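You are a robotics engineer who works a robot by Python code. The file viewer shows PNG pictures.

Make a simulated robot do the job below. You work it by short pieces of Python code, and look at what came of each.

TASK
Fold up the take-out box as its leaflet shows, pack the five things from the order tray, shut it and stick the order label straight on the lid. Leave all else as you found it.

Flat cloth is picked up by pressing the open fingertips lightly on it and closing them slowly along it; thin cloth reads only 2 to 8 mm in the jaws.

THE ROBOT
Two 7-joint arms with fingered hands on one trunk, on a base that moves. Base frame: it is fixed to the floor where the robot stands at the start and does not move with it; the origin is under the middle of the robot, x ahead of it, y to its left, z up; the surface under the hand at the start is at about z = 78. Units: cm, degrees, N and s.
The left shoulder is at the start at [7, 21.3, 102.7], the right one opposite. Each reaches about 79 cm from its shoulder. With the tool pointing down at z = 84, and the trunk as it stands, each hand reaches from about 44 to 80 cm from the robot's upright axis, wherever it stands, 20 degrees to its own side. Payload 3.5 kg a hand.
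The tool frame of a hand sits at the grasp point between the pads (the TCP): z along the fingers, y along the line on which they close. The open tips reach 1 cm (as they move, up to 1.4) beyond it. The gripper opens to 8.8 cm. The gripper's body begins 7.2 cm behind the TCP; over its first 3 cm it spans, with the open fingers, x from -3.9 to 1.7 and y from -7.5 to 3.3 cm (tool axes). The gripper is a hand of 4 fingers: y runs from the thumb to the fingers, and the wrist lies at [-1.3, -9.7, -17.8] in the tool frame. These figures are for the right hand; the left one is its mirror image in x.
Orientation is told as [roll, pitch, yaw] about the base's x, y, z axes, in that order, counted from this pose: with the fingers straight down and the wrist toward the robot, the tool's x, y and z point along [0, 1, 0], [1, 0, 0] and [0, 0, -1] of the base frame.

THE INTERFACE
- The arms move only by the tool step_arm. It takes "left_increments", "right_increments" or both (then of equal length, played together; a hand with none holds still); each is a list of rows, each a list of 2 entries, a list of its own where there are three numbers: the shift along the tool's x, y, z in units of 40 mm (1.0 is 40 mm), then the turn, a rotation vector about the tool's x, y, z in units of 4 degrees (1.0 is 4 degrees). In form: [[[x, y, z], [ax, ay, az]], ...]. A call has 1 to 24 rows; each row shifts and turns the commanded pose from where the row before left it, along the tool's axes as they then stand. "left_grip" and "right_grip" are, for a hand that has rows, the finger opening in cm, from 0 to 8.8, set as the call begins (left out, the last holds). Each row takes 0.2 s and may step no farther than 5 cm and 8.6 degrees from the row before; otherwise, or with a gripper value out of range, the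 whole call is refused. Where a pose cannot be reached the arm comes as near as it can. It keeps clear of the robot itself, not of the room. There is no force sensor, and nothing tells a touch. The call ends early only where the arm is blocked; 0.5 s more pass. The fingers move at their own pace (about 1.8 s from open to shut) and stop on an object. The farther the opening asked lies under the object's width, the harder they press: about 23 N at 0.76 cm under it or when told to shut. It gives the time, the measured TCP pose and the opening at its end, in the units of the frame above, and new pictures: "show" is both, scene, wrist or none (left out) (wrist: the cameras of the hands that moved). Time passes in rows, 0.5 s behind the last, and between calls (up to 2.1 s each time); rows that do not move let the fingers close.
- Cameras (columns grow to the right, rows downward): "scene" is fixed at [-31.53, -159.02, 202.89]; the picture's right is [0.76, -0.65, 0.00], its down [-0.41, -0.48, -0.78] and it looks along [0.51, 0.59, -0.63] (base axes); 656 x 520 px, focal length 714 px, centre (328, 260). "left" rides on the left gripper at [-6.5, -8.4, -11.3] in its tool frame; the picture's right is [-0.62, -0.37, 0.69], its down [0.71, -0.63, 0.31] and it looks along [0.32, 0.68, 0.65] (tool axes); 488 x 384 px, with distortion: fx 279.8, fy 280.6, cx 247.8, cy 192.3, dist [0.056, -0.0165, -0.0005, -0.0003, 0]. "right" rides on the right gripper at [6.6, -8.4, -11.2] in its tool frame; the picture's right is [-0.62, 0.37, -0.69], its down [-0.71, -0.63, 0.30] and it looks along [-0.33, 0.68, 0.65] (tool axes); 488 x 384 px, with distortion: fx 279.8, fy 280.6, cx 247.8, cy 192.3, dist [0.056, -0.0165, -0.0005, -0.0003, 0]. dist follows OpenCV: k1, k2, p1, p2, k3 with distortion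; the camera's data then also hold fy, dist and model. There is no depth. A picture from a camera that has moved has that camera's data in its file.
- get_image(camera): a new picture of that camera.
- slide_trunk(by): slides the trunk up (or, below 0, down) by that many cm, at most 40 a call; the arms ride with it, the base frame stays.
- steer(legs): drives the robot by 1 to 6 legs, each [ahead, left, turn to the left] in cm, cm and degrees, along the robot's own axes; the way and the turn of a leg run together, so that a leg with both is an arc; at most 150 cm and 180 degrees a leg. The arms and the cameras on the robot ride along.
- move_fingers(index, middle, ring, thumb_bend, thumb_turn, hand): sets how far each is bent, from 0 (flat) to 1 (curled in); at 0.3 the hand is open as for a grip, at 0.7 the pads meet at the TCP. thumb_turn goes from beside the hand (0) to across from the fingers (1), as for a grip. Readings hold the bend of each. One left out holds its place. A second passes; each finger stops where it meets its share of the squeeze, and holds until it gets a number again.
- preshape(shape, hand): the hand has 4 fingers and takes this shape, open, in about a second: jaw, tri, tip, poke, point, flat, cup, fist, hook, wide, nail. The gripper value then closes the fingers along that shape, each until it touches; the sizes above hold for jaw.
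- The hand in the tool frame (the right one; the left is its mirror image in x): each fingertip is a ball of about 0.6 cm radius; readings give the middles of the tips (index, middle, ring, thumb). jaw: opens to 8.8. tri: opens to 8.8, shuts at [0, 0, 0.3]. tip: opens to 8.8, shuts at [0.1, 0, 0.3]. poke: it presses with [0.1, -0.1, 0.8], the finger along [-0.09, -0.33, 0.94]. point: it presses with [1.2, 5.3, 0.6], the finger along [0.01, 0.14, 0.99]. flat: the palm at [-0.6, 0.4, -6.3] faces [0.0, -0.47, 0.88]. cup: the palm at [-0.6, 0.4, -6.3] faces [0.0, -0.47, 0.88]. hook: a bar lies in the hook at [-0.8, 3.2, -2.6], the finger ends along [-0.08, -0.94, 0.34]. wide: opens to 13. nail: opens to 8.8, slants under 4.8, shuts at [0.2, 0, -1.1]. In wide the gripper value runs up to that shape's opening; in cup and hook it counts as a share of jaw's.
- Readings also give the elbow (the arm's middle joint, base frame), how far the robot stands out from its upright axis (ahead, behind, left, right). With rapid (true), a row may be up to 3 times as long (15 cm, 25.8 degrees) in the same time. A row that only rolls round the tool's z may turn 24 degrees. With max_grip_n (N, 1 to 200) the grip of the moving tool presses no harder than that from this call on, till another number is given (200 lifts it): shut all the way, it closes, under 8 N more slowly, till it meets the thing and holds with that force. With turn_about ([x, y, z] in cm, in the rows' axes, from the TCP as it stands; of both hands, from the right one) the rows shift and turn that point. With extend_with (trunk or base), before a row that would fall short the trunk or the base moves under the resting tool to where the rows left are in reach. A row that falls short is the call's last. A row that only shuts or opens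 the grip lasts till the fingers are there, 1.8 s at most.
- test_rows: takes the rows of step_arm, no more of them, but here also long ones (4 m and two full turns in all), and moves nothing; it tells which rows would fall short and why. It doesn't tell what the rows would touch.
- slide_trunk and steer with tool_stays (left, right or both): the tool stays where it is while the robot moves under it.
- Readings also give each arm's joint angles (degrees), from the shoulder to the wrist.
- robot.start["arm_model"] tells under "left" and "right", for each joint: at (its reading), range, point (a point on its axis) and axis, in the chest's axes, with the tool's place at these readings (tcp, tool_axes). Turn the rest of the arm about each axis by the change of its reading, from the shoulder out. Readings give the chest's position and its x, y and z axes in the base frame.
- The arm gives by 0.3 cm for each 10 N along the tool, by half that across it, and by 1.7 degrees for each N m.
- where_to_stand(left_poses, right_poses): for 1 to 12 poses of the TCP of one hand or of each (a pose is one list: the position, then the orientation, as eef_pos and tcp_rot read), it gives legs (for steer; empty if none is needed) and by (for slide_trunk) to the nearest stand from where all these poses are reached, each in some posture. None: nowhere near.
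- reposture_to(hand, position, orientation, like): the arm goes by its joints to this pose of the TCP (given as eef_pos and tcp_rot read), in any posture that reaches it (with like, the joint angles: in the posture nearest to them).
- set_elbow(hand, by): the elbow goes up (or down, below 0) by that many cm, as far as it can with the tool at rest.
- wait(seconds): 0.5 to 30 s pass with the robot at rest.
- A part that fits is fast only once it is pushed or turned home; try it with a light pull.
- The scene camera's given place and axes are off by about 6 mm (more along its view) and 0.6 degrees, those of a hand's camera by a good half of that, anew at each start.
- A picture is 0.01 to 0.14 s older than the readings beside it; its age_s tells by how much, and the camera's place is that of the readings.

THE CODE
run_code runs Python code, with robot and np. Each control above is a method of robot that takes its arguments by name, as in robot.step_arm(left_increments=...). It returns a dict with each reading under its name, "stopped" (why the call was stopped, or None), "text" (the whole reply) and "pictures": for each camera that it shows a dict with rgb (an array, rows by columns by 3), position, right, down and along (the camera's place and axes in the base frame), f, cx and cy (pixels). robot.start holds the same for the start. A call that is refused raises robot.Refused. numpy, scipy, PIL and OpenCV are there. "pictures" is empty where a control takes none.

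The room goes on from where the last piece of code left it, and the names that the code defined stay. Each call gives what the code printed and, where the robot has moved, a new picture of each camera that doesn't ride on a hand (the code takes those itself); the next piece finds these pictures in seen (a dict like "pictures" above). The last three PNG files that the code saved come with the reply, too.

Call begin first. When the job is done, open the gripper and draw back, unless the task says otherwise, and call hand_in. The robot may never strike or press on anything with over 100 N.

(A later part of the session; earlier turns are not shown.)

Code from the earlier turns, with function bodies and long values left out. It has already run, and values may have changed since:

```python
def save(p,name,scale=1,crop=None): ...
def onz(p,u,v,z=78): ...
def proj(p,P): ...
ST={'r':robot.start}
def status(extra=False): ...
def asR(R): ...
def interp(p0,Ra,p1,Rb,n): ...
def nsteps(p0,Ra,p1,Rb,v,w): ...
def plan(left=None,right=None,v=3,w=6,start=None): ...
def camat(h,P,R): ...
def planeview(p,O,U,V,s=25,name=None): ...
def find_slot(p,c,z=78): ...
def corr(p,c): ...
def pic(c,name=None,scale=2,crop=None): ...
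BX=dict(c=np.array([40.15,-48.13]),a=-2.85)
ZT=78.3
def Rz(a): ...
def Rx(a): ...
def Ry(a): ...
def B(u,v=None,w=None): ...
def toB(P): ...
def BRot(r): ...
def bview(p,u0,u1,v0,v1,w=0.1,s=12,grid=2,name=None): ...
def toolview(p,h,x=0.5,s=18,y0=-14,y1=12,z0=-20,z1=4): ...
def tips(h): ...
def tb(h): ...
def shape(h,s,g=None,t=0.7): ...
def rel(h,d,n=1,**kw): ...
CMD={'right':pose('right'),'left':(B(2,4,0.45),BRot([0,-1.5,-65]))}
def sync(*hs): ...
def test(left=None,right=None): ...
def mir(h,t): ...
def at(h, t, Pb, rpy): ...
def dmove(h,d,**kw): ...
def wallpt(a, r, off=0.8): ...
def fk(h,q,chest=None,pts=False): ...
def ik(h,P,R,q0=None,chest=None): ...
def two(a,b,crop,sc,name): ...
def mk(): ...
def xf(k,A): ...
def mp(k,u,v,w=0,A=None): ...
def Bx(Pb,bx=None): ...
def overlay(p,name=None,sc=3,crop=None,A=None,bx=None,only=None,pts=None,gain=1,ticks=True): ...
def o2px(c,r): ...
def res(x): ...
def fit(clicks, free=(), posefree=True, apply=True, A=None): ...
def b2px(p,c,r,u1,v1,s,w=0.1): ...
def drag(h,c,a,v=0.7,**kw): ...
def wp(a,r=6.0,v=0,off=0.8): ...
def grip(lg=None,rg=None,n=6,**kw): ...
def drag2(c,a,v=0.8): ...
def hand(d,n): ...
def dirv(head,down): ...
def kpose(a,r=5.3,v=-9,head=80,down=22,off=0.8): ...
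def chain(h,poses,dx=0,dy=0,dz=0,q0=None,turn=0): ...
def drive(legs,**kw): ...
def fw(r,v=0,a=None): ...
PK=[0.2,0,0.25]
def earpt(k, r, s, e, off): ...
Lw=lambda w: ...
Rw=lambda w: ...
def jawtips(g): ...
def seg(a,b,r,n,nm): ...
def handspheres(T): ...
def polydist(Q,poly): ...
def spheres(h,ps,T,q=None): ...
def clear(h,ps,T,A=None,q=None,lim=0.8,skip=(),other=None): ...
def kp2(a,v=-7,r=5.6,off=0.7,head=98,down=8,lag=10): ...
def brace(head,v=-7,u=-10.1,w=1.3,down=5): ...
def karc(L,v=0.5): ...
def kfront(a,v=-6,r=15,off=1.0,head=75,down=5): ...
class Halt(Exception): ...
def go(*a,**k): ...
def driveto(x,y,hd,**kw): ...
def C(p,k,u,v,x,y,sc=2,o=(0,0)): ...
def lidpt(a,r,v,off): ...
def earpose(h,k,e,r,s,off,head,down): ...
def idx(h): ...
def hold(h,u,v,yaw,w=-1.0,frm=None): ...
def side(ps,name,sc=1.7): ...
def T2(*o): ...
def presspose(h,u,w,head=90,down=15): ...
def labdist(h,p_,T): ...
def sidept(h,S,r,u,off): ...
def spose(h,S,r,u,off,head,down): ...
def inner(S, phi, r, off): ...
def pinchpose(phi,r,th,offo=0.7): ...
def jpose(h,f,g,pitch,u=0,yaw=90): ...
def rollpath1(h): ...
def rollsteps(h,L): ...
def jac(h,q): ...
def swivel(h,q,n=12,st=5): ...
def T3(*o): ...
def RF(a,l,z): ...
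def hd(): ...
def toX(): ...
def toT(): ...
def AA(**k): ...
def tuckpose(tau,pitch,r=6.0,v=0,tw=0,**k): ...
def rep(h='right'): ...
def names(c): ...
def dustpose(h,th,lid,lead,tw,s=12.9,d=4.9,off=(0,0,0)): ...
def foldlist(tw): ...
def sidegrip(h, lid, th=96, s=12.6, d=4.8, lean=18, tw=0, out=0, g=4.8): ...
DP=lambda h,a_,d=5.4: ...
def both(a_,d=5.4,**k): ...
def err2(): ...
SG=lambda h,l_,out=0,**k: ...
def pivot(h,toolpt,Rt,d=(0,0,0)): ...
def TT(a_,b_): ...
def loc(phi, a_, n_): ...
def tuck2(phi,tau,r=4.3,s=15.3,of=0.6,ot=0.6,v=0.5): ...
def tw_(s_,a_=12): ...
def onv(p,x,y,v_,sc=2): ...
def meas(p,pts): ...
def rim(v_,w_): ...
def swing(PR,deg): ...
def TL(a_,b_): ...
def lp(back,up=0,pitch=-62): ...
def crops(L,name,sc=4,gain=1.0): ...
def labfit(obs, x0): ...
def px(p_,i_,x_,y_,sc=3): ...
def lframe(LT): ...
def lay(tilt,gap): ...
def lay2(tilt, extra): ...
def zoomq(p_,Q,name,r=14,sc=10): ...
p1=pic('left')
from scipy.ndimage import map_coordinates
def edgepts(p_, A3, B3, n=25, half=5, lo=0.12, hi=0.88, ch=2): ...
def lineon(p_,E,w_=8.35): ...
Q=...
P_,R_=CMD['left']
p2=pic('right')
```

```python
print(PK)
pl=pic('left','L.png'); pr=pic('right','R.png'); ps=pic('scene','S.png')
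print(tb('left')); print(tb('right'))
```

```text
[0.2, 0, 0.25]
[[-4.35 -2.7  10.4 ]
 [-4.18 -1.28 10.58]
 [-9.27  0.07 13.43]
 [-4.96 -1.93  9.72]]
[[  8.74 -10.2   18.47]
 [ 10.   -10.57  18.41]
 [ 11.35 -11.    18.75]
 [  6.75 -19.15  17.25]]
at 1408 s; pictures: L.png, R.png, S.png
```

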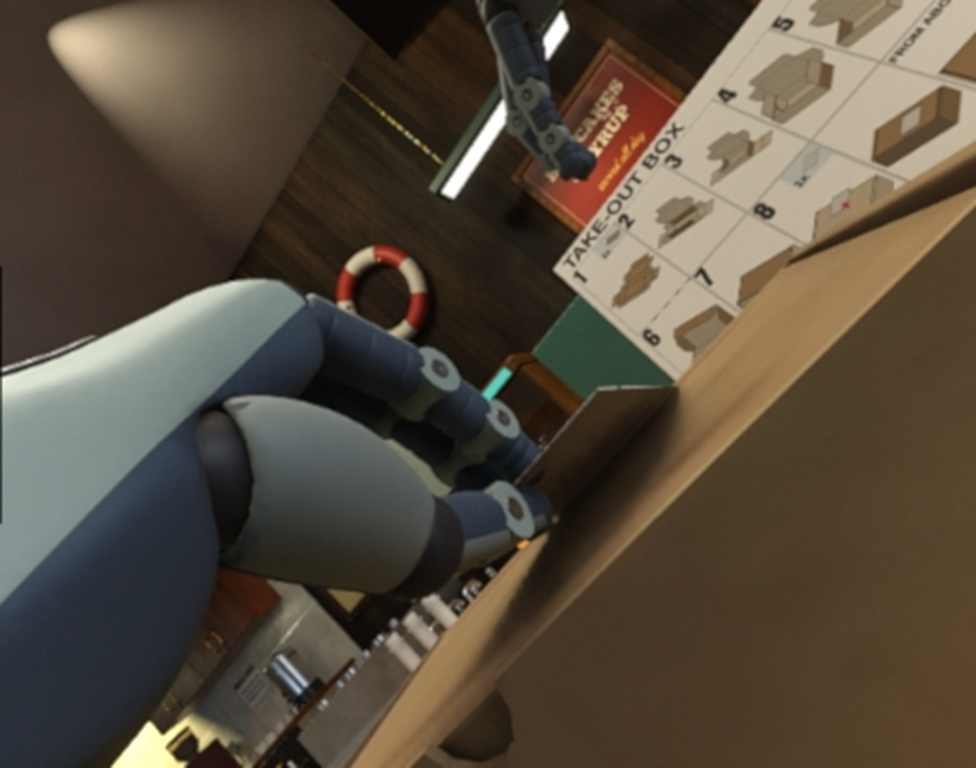

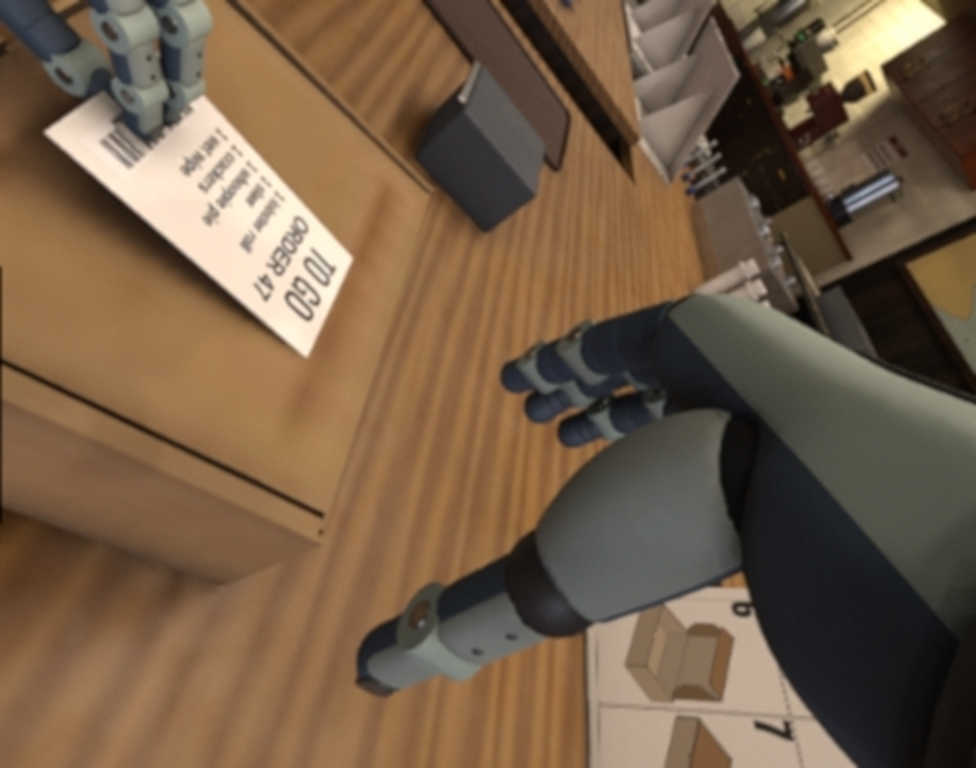

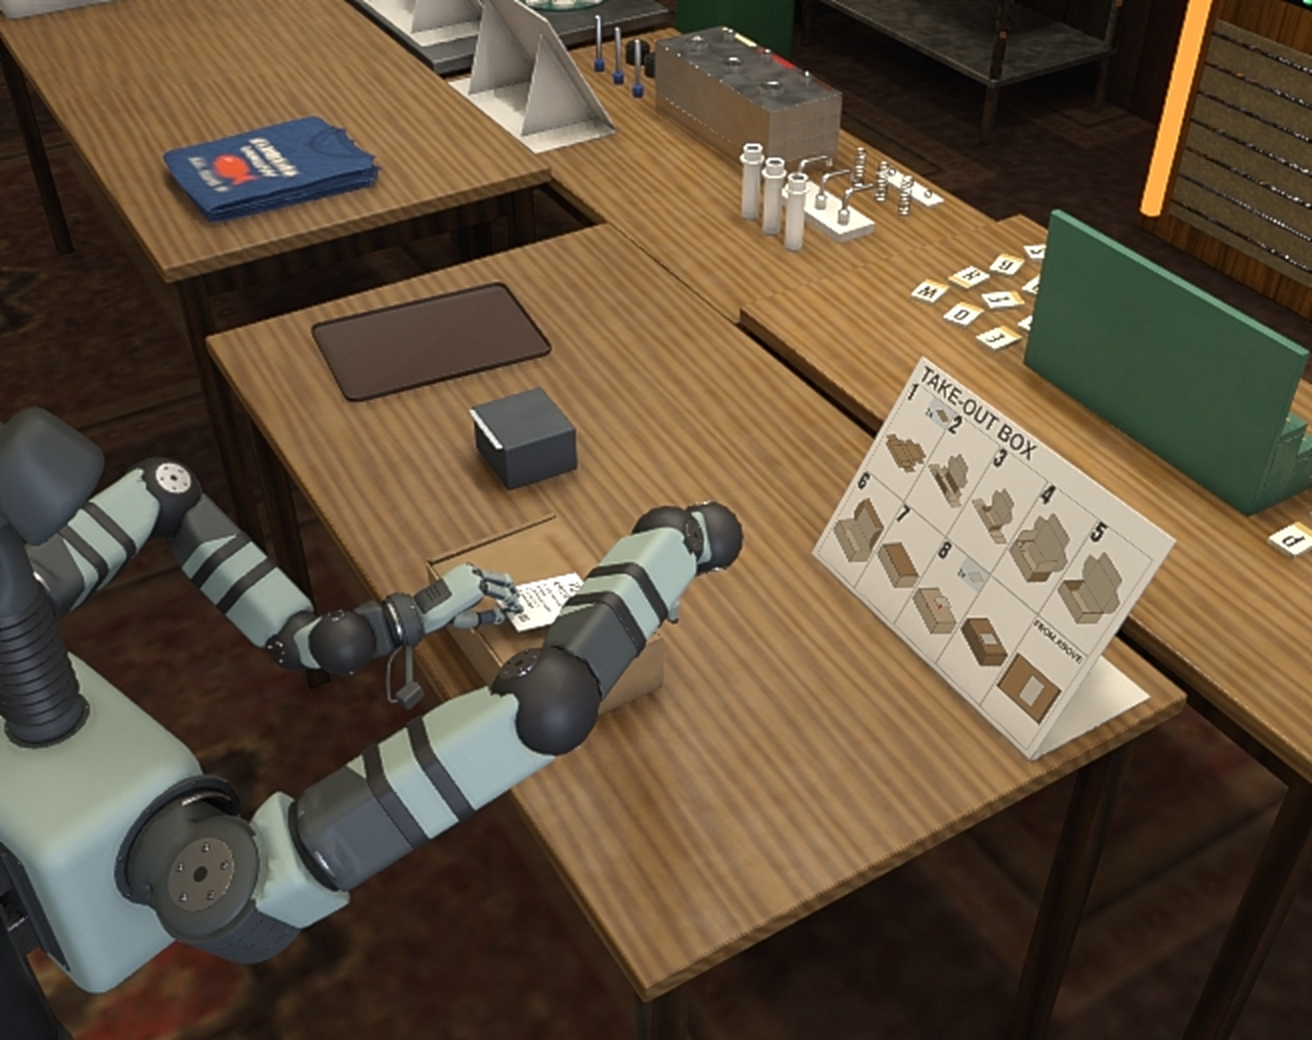

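```python
shape('right','poke')
print(np.round(ST['r']['right_fingertips'],2))
Rp=BRot([0,-20,80])
test(right=[(B(4.9,-4,14),Rp),(B(4.9,-1.9,11),Rp)])
go(right=[(B(4.9,-4,14),Rp),(B(4.9,-1.9,11),Rp)],v=1.5,w=4)
print(tb('right'))
pl=pic('left','L.png'); pr=pic('right','R.png')
```

```text
[[ 0.25  0.08  0.26]
 [-0.79 -0.3  -3.95]
 [-2.11 -0.61 -4.82]
 [ 0.53 -0.19 -3.39]]
every row is in reach
right B [ 4.91 -1.71 11.1 ] [ -0.2 -20.1  80.2] err [0.01 0.19 0.1 ] 0.2 op 0.0 J [101, 24, 68, 61, 18, -30, -88]
[[ 4.7  -1.51 10.88]
 [ 5.4  -3.46 14.71]
 [ 6.59 -4.27 15.42]
 [ 4.15 -2.94 14.22]]
at 1413 s; pictures: scene, L.png, R.png
```

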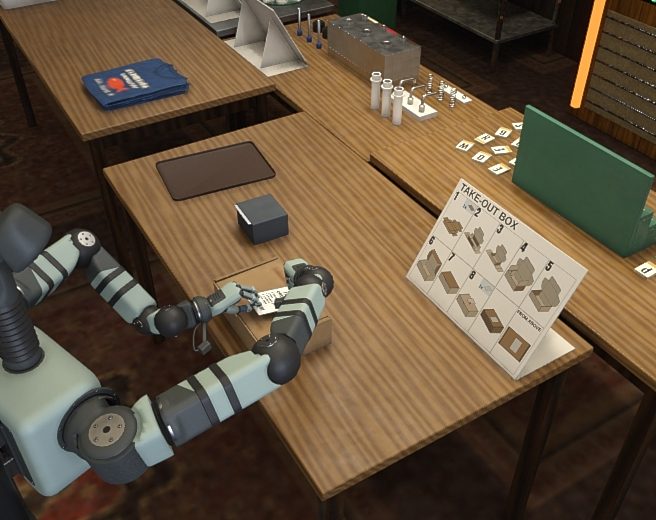

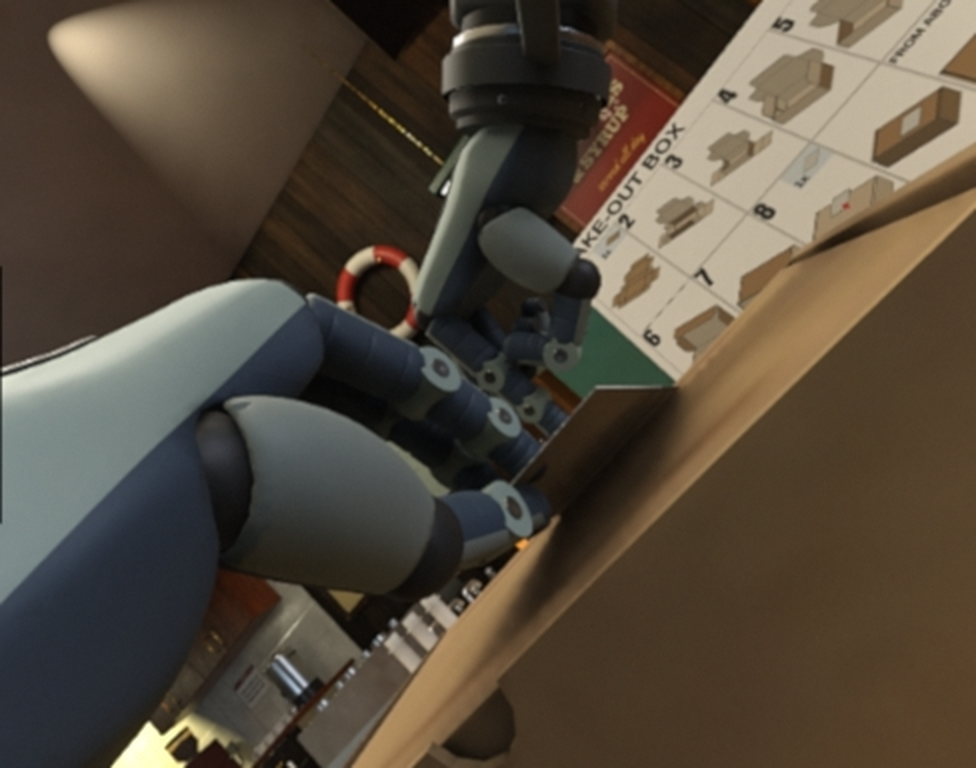

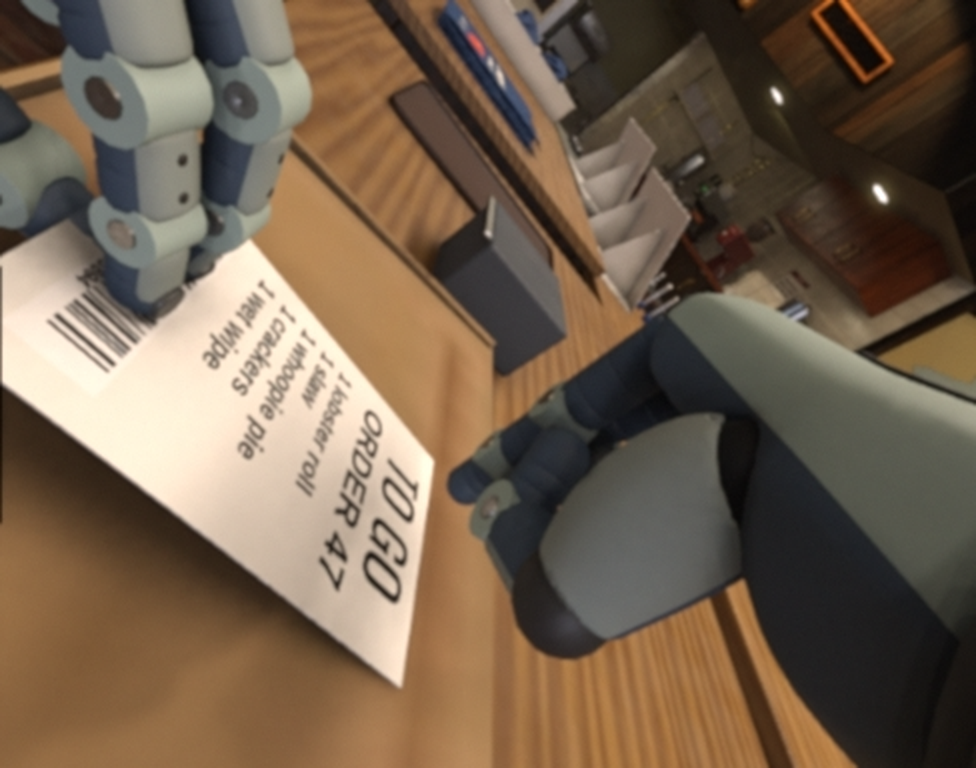

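```python
def rtip(): return tb('right')[0]
def tipto(u,v,w,vv=0.5,touch=False,R=None):
    R=Rp if R is None else R
    P=B(u,v,w)-R@np.array([0.25,0.08,0.26])
    go(right=(P,R),v=vv,w=3,touch=touch,quiet=True)
    print('cmd',(u,v,w),'tip',rtip(),'Lthumb',tb('left')[3],'Lidx',tb('left')[0])
tipto(4.95,-1.95,9.9)
tipto(4.95,-1.95,9.5)
tipto(4.95,-1.95,9.25,touch=True)
pr=pic('right','R.png')
```

```text
cmd (4.95, -1.95, 9.9) tip [ 5.01 -1.97  9.73] Lthumb [-4.91 -1.97  9.82] Lidx [-4.31 -2.61 10.58]
cmd (4.95, -1.95, 9.5) tip [ 4.81 -1.92  9.28] Lthumb [-4.91 -1.97  9.82] Lidx [-4.31 -2.61 10.58]
cmd (4.95, -1.95, 9.25) tip [ 5.05 -2.01  9.15] Lthumb [-4.9  -1.97  9.82] Lidx [-4.3  -2.61 10.58]
at 1415 s; pictures: scene, R.png
```

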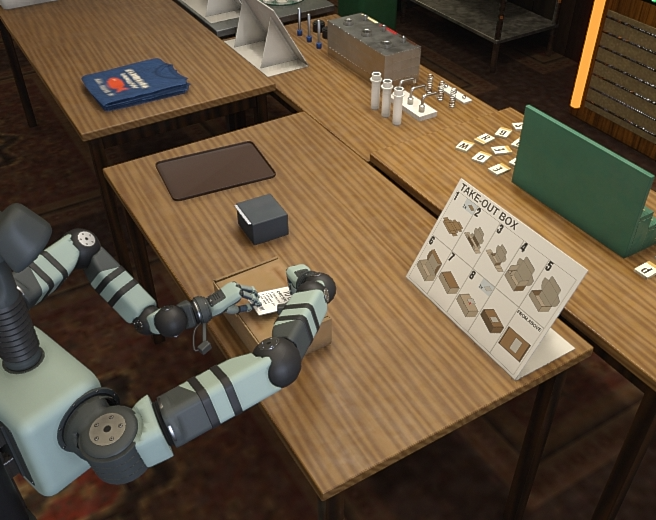

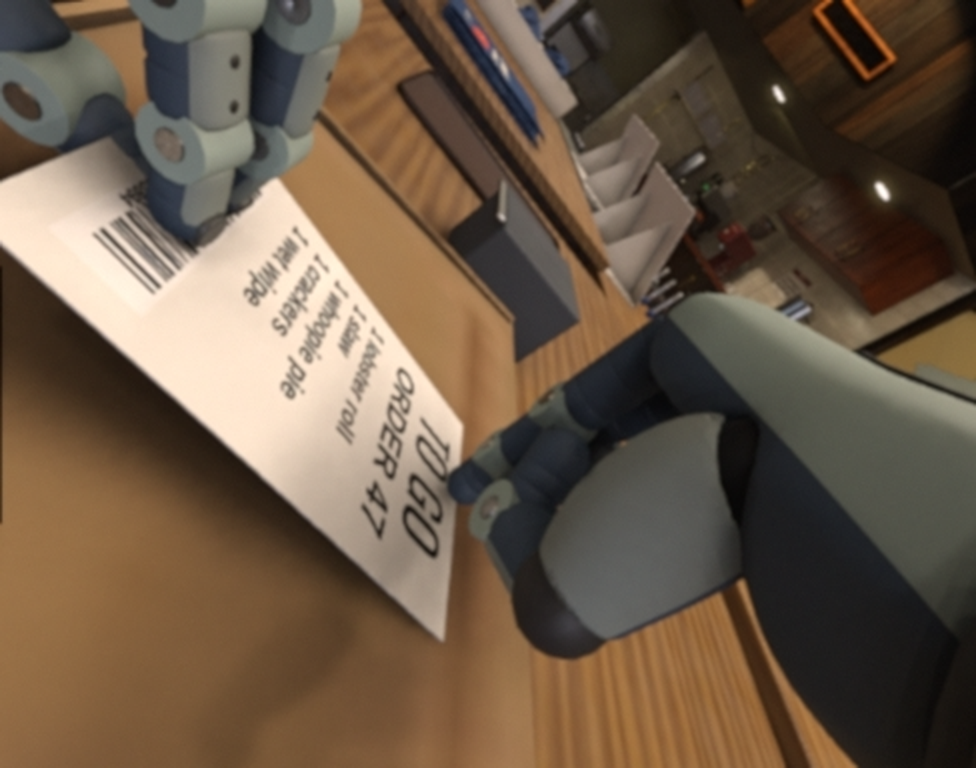

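```python
for c in [(444/2,641/2),(462/2,421/2)]:
    print(toB(onz(pr,*c,z=ZT+8.35)))
print(np.array(proj(pr,tips('right')[0]))*2, np.array(proj(pr,tips('right')[0]-[0,0,0.6]))*2, toB(pr['position']))
save(pr,'Rz.png',6,(190,190,290,300))
```

```text
[ 5.78 -5.86  8.35]
[5.85 1.99 8.35]
[[458.11 484.92]] [[442.12 494.23]] [ -3.36 -12.76  17.3 ]
at 1415 s; pictures: Rz.png
```

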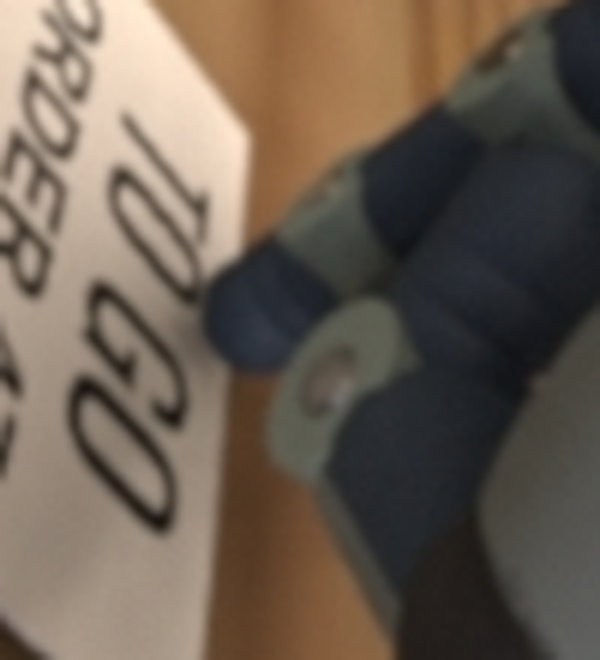

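```python
tipto(4.7,-1.95,9.55,touch=True)
tipto(4.5,-1.95,9.5,touch=True)
for w_ in (9.3,9.15,9.0):
    tipto(4.5,-1.95,w_,touch=True)
pr=pic('right','R.png'); save(pr,'Rz.png',6,(190,190,290,300)); pl=pic('left','L.png')
```

```text
cmd (4.7, -1.95, 9.55) tip [ 4.74 -1.94  9.52] Lthumb [-4.75 -1.92  9.83] Lidx [-4.15 -2.57 10.59]
cmd (4.5, -1.95, 9.5) tip [ 4.31 -1.98  9.38] Lthumb [-4.76 -1.93  9.83] Lidx [-4.16 -2.57 10.59]
cmd (4.5, -1.95, 9.3) tip [ 4.26 -2.01  9.33] Lthumb [-4.76 -1.94  9.83] Lidx [-4.16 -2.58 10.59]
cmd (4.5, -1.95, 9.15) tip [ 4.39 -2.02  9.03] Lthumb [-4.76 -1.94  9.83] Lidx [-4.16 -2.58 10.59]
cmd (4.5, -1.95, 9.0) tip [ 4.38 -2.03  8.99] Lthumb [-4.76 -1.93  9.83] Lidx [-4.16 -2.57 10.59]
at 1418 s; pictures: scene, R.png, Rz.png, L.png
```

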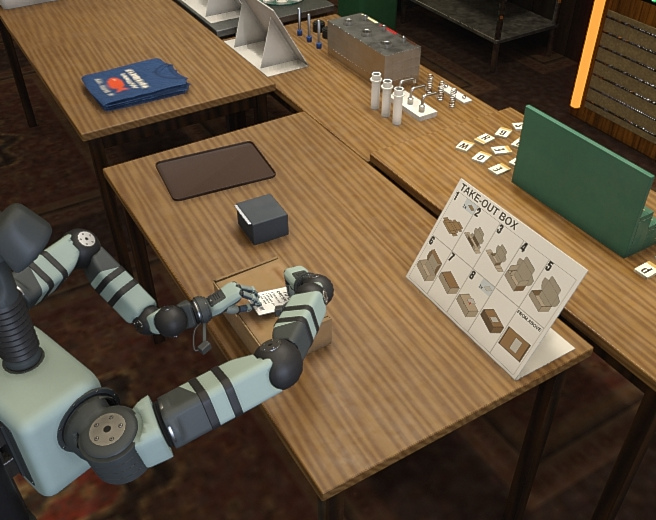

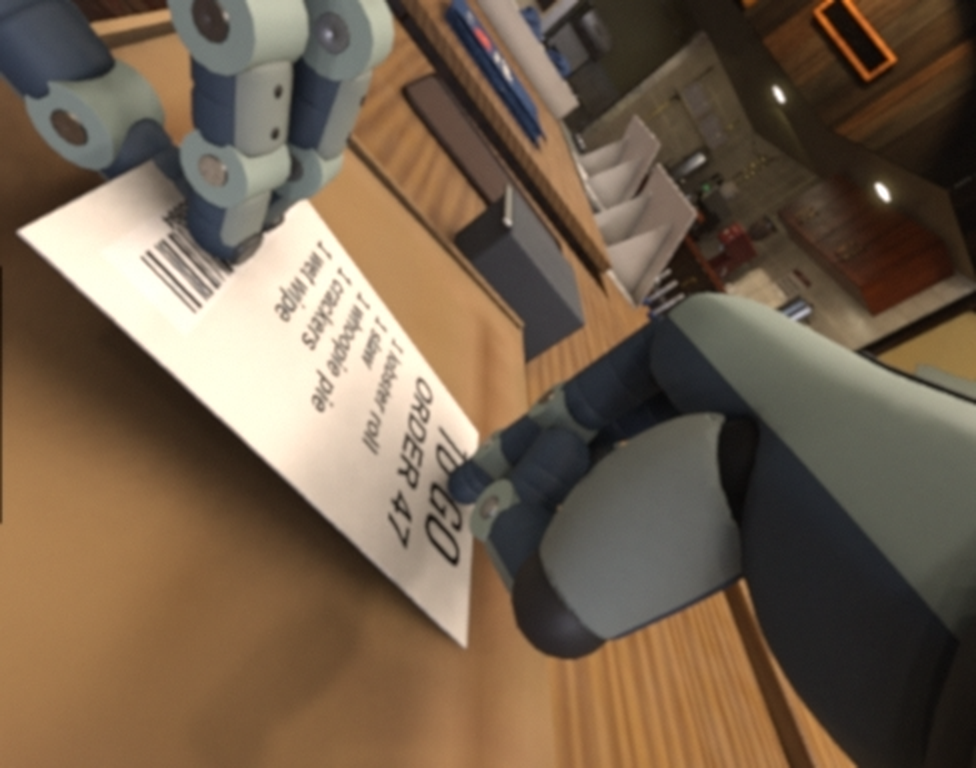

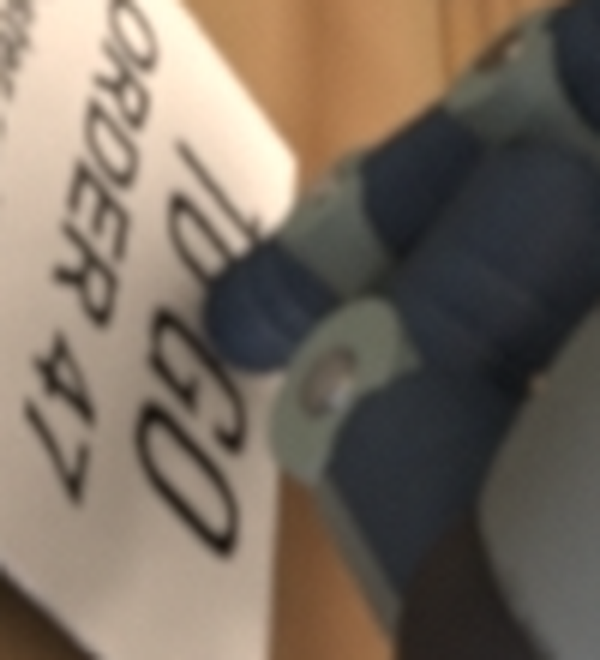

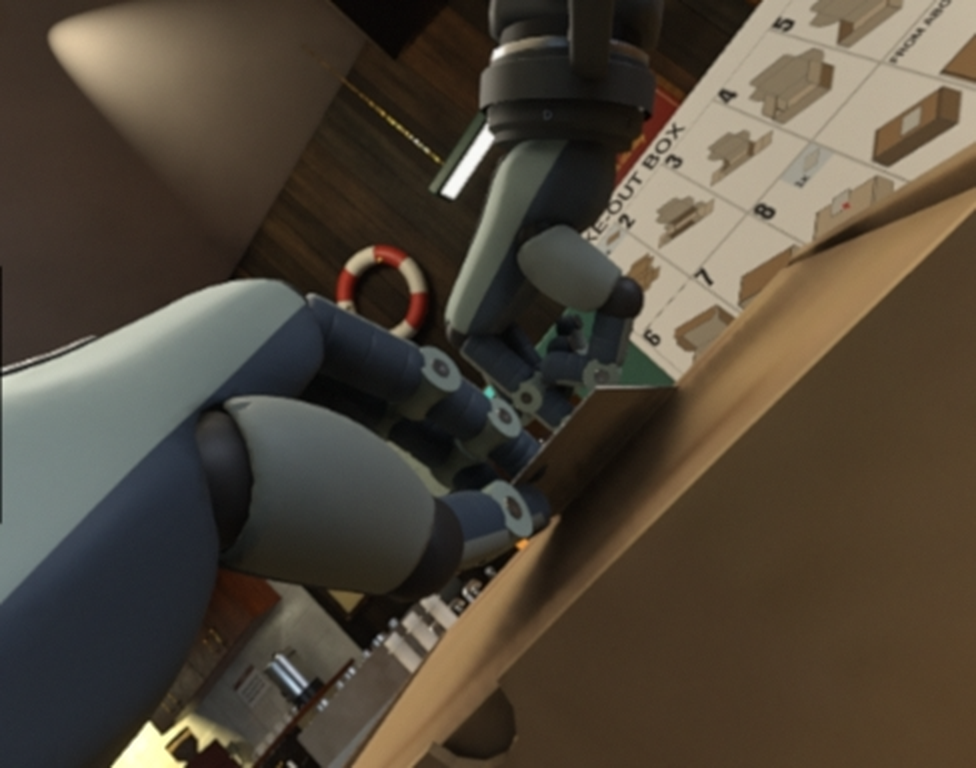

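```python
for w_ in (8.85,8.7):
    tipto(4.5,-1.95,w_,touch=True)
    print(np.round(ST['r']['right_fingertips'][0],2))
pr=pic('right','R.png'); save(pr,'Rz.png',6,(190,190,290,300)); pl=pic('left','L.png')
```

```text
cmd (4.5, -1.95, 8.85) tip [ 4.48 -2.    8.94] Lthumb [-4.77 -1.93  9.83] Lidx [-4.17 -2.57 10.59]
[0.25 0.08 0.26]
cmd (4.5, -1.95, 8.7) tip [ 4.41 -1.96  9.08] Lthumb [-4.78 -1.93  9.81] Lidx [-4.18 -2.57 10.57]
[0.16 0.07 0.18]
at 1419 s; pictures: scene, R.png, Rz.png, L.png
```

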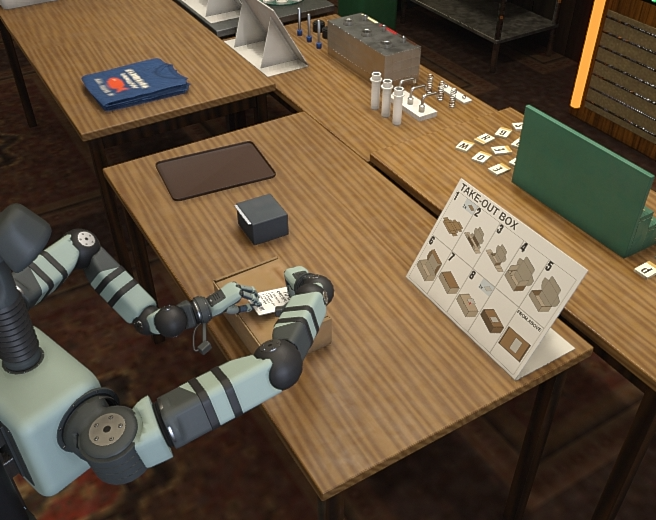

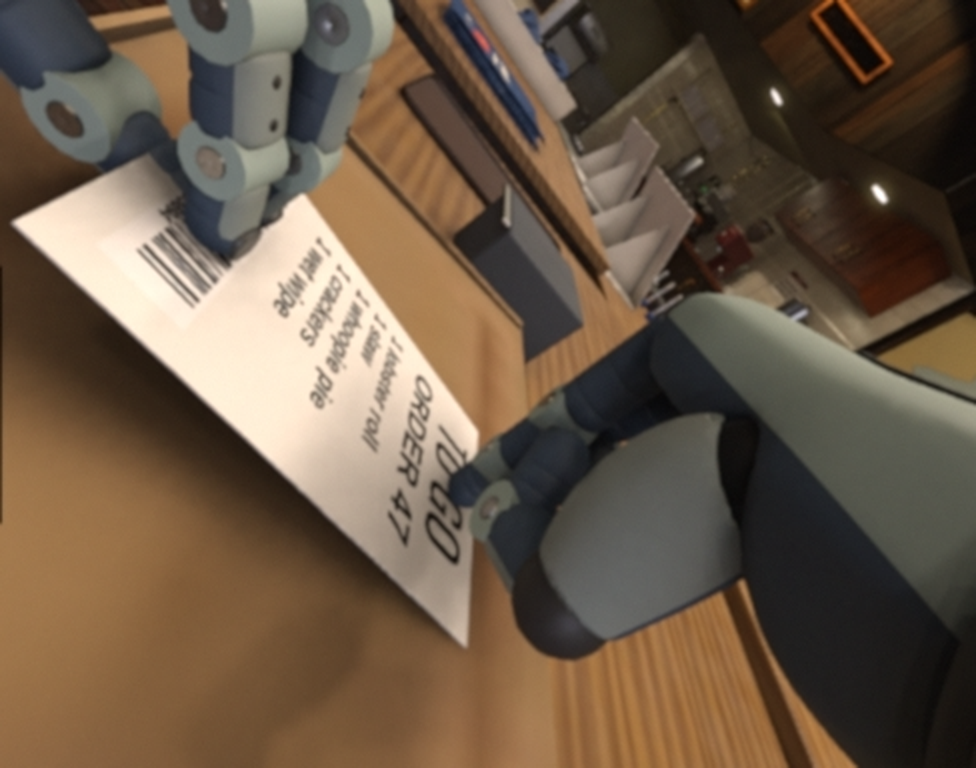

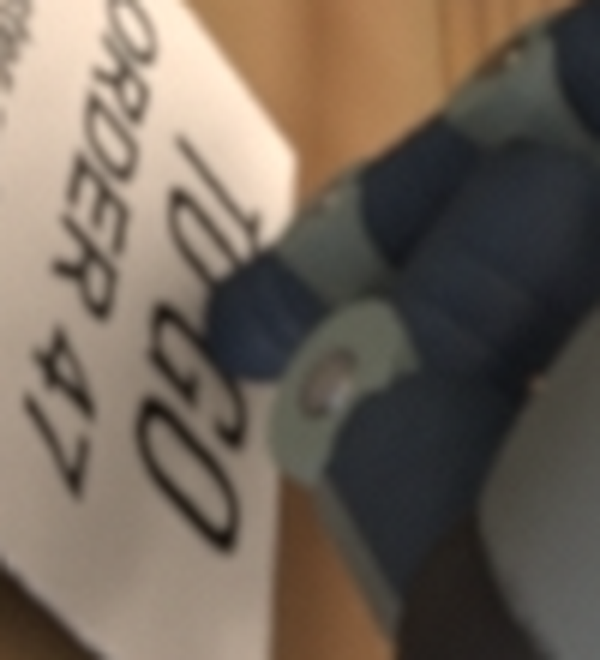

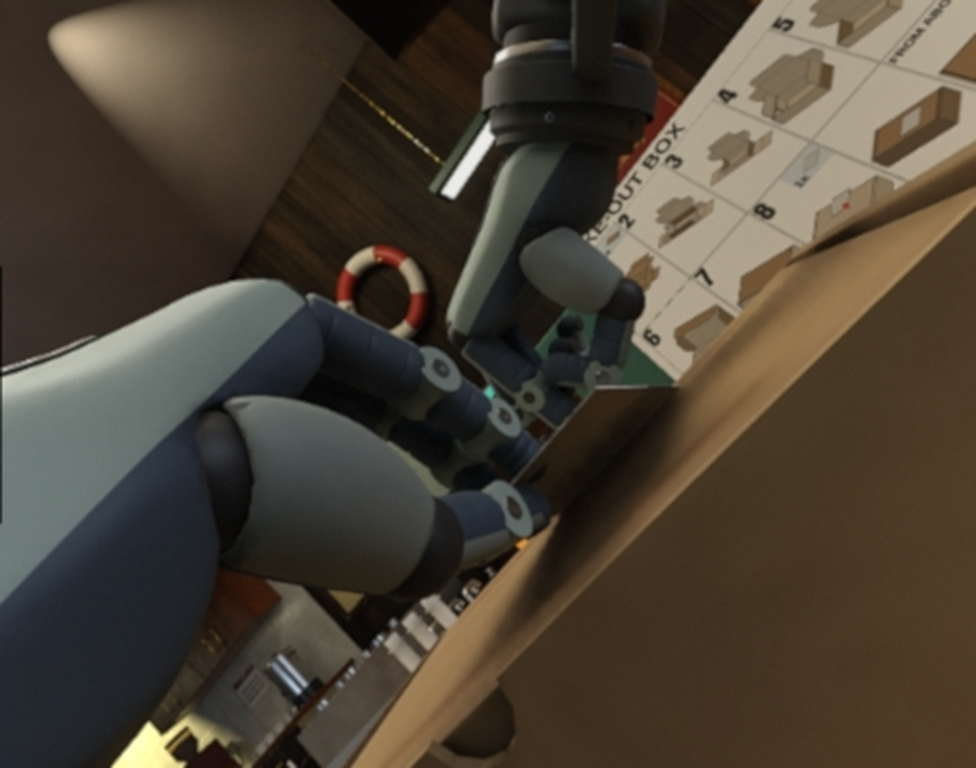

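```python
tipto(4.5,-1.95,8.62,touch=True); print(np.round(ST['r']['right_fingertips'][0],2))
grip(lg=0.9,n=4)
print(tb('left'), rtip())
pr=pic('right','R.png'); pl=pic('left','L.png')
```

```text
cmd (4.5, -1.95, 8.62) tip [ 4.4  -1.95  9.01] Lthumb [-4.78 -1.94  9.82] Lidx [-4.18 -2.58 10.58]
[0.17 0.07 0.27]
open 0.97 0.0 None
[[-3.82 -2.56 10.75]
 [-3.82 -1.13 10.84]
 [-9.12  0.16 13.41]
 [-5.05 -1.82  9.29]] [ 4.41 -1.9   8.97]
at 1421 s; pictures: scene, R.png, L.png
```

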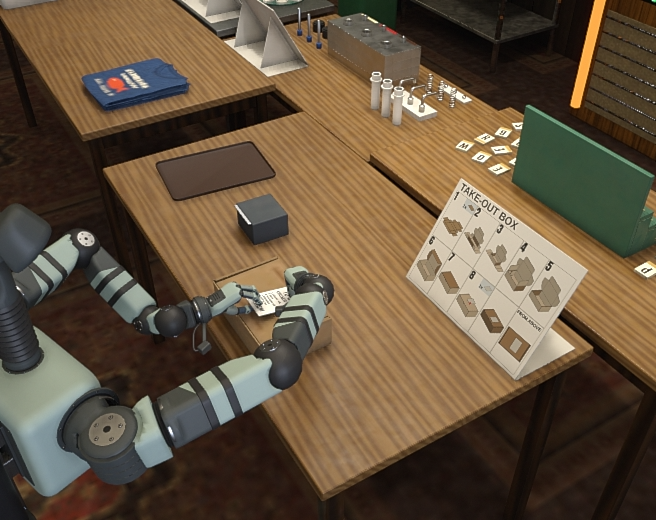

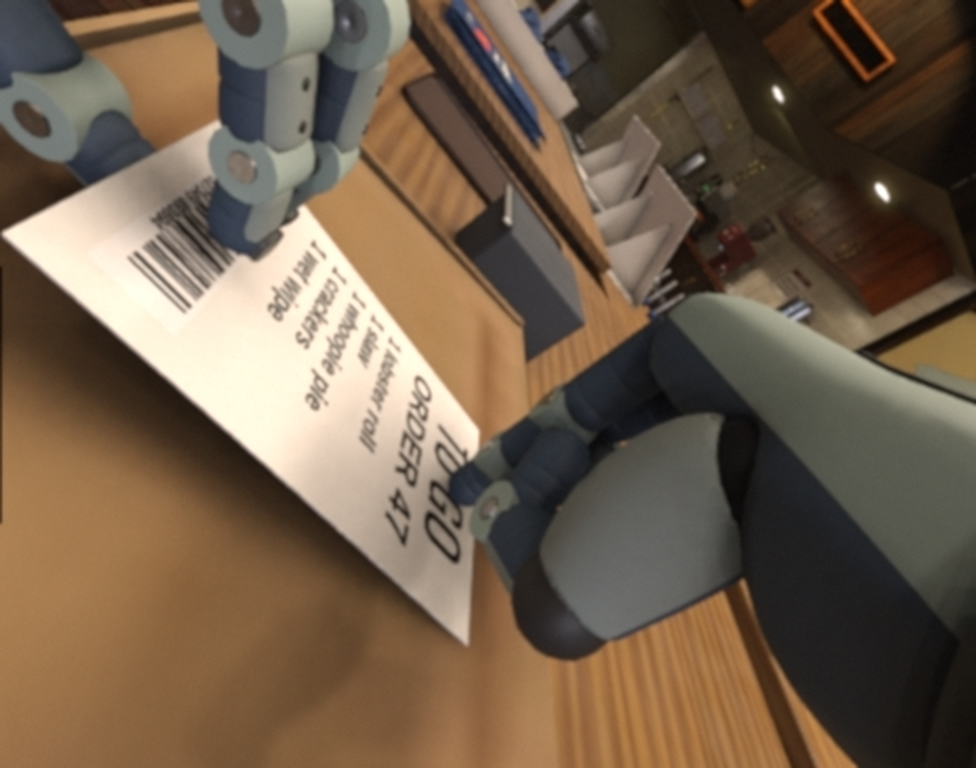

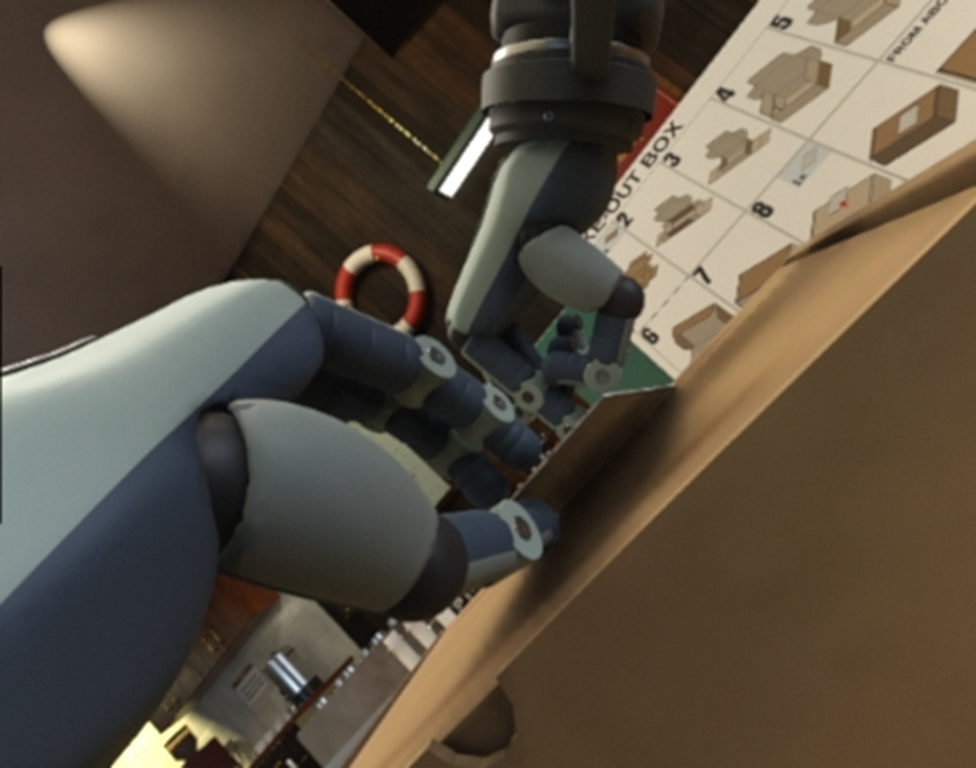

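```python
P,R=CMD['left']; du=Rz(BX['a'])@np.array([-1.,0,0])
go(left=(P+du*0.9,R),v=0.2,touch=True); print(tb('left')[3], rtip())
pr1=pic('right','R1.png')
go(left=(P+du*2.6,R),v=0.25,touch=True); print(tb('left')[3], rtip())
pr=pic('right','R.png'); pl=pic('left','L.png')
```

```text
left B [-5.5  -1.96 10.31] [  4.3 -53.1  -5.3] err [ 0.07  0.14 -0.06] 0.5 op 0.8 J [89, 23, 52, 110, -61, 59, -121]
[-5.97 -1.91  9.36] [ 4.53 -2.11  8.93]
left B [-7.18 -1.92 10.37] [  4.4 -53.   -5.5] err [ 0.09  0.18 -0.  ] 0.5 op 1.07 J [88, 23, 49, 114, -70, 60, -128]
[-7.69 -1.87  9.31] [ 4.53 -1.98  8.77]
at 1425 s; pictures: scene, R1.png, R.png, L.png
```

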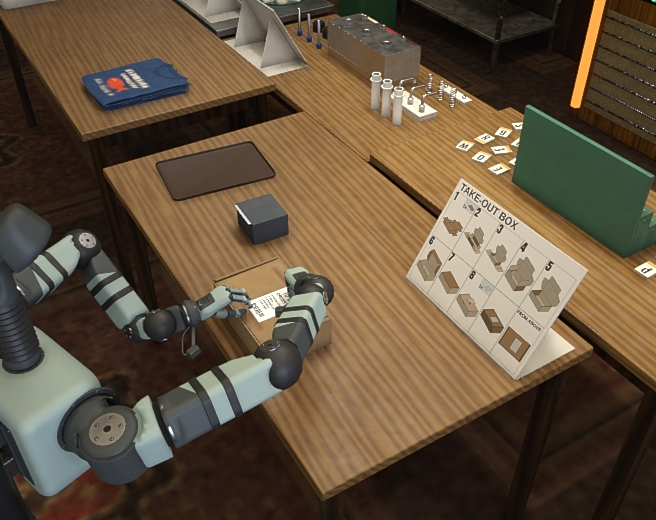

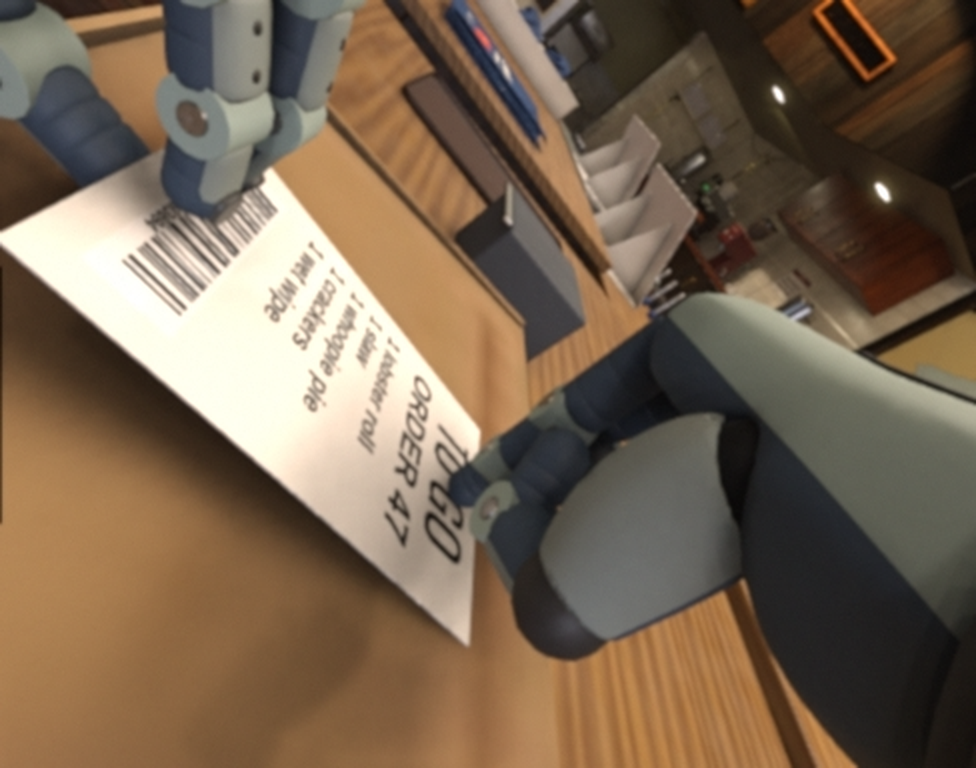

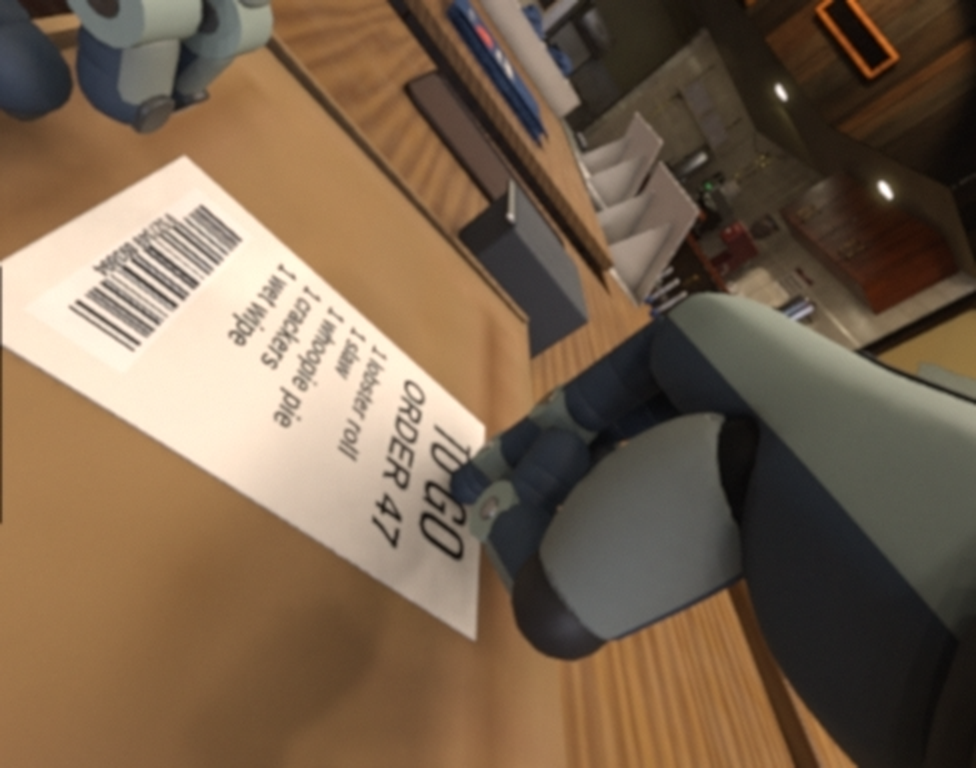

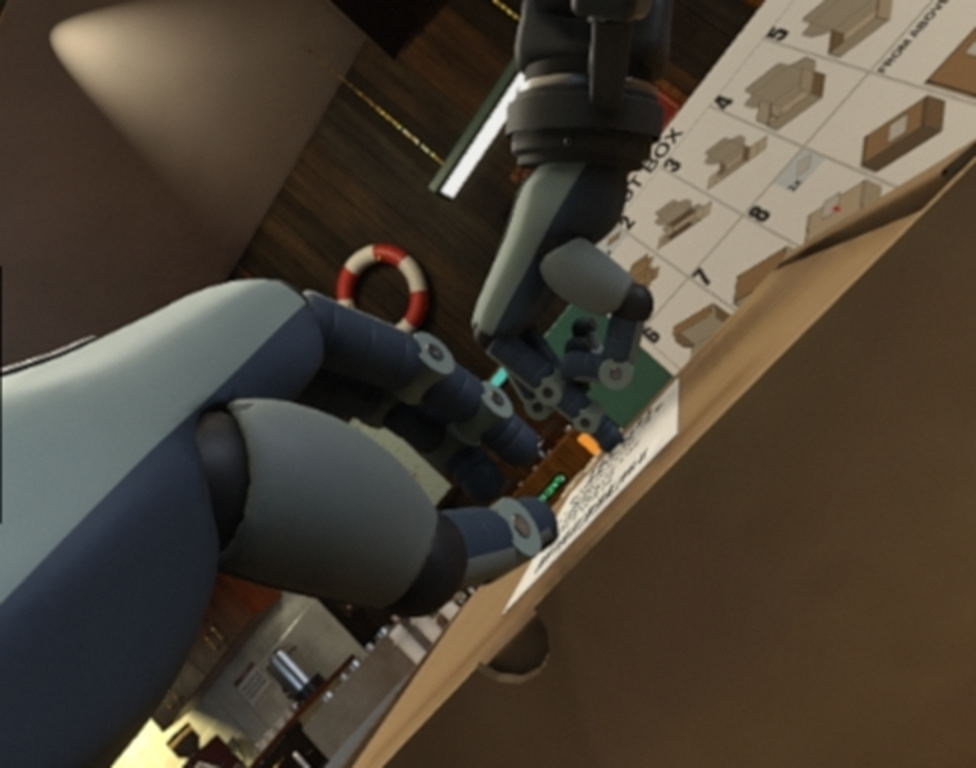

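```python
P,R=CMD['left']
test(left=[(P+[0,0,5],R),(B(-5,10,19),R)])
go(left=[(P+[0,0,5],R),(B(-5,10,19),R)],v=1.5,touch=True)
print(rtip())
pr=pic('right','R.png')
bview(pr,-12,12,-16,16,w=8.3,s=30,name='bv.png')
for nm,a_,b_ in [('right',(-5.5,-5.75),(5.8,-5.8)),('left',(-5.5,1.9),(5.8,1.9)),('near',(-5.55,-5.7),(-5.55,1.9))]:
    E=edgepts(pr,B(*a_,8.3),B(*b_,8.3),half=6); print(nm,len(E),lineon(pr,E,8.3))
```

```text
every row is in reach
left B [-5.07 10.25 18.73] [  4.3 -53.1  -5.3] err [-0.07  0.25 -0.27] 0.5 op 1.07 J [103, 49, 61, 116, -21, 44, -94]
[ 4.63 -1.96  8.75]
right 25 (array([ 0.15, -5.73]), np.float64(-0.71), 0.005)
left 25 (array([0.17, 2.02]), np.float64(0.09), 0.046)
near 23 (array([-5.69, -1.57]), np.float64(-0.78), 0.007)
at 1428 s; pictures: scene, R.png, bv.png
```

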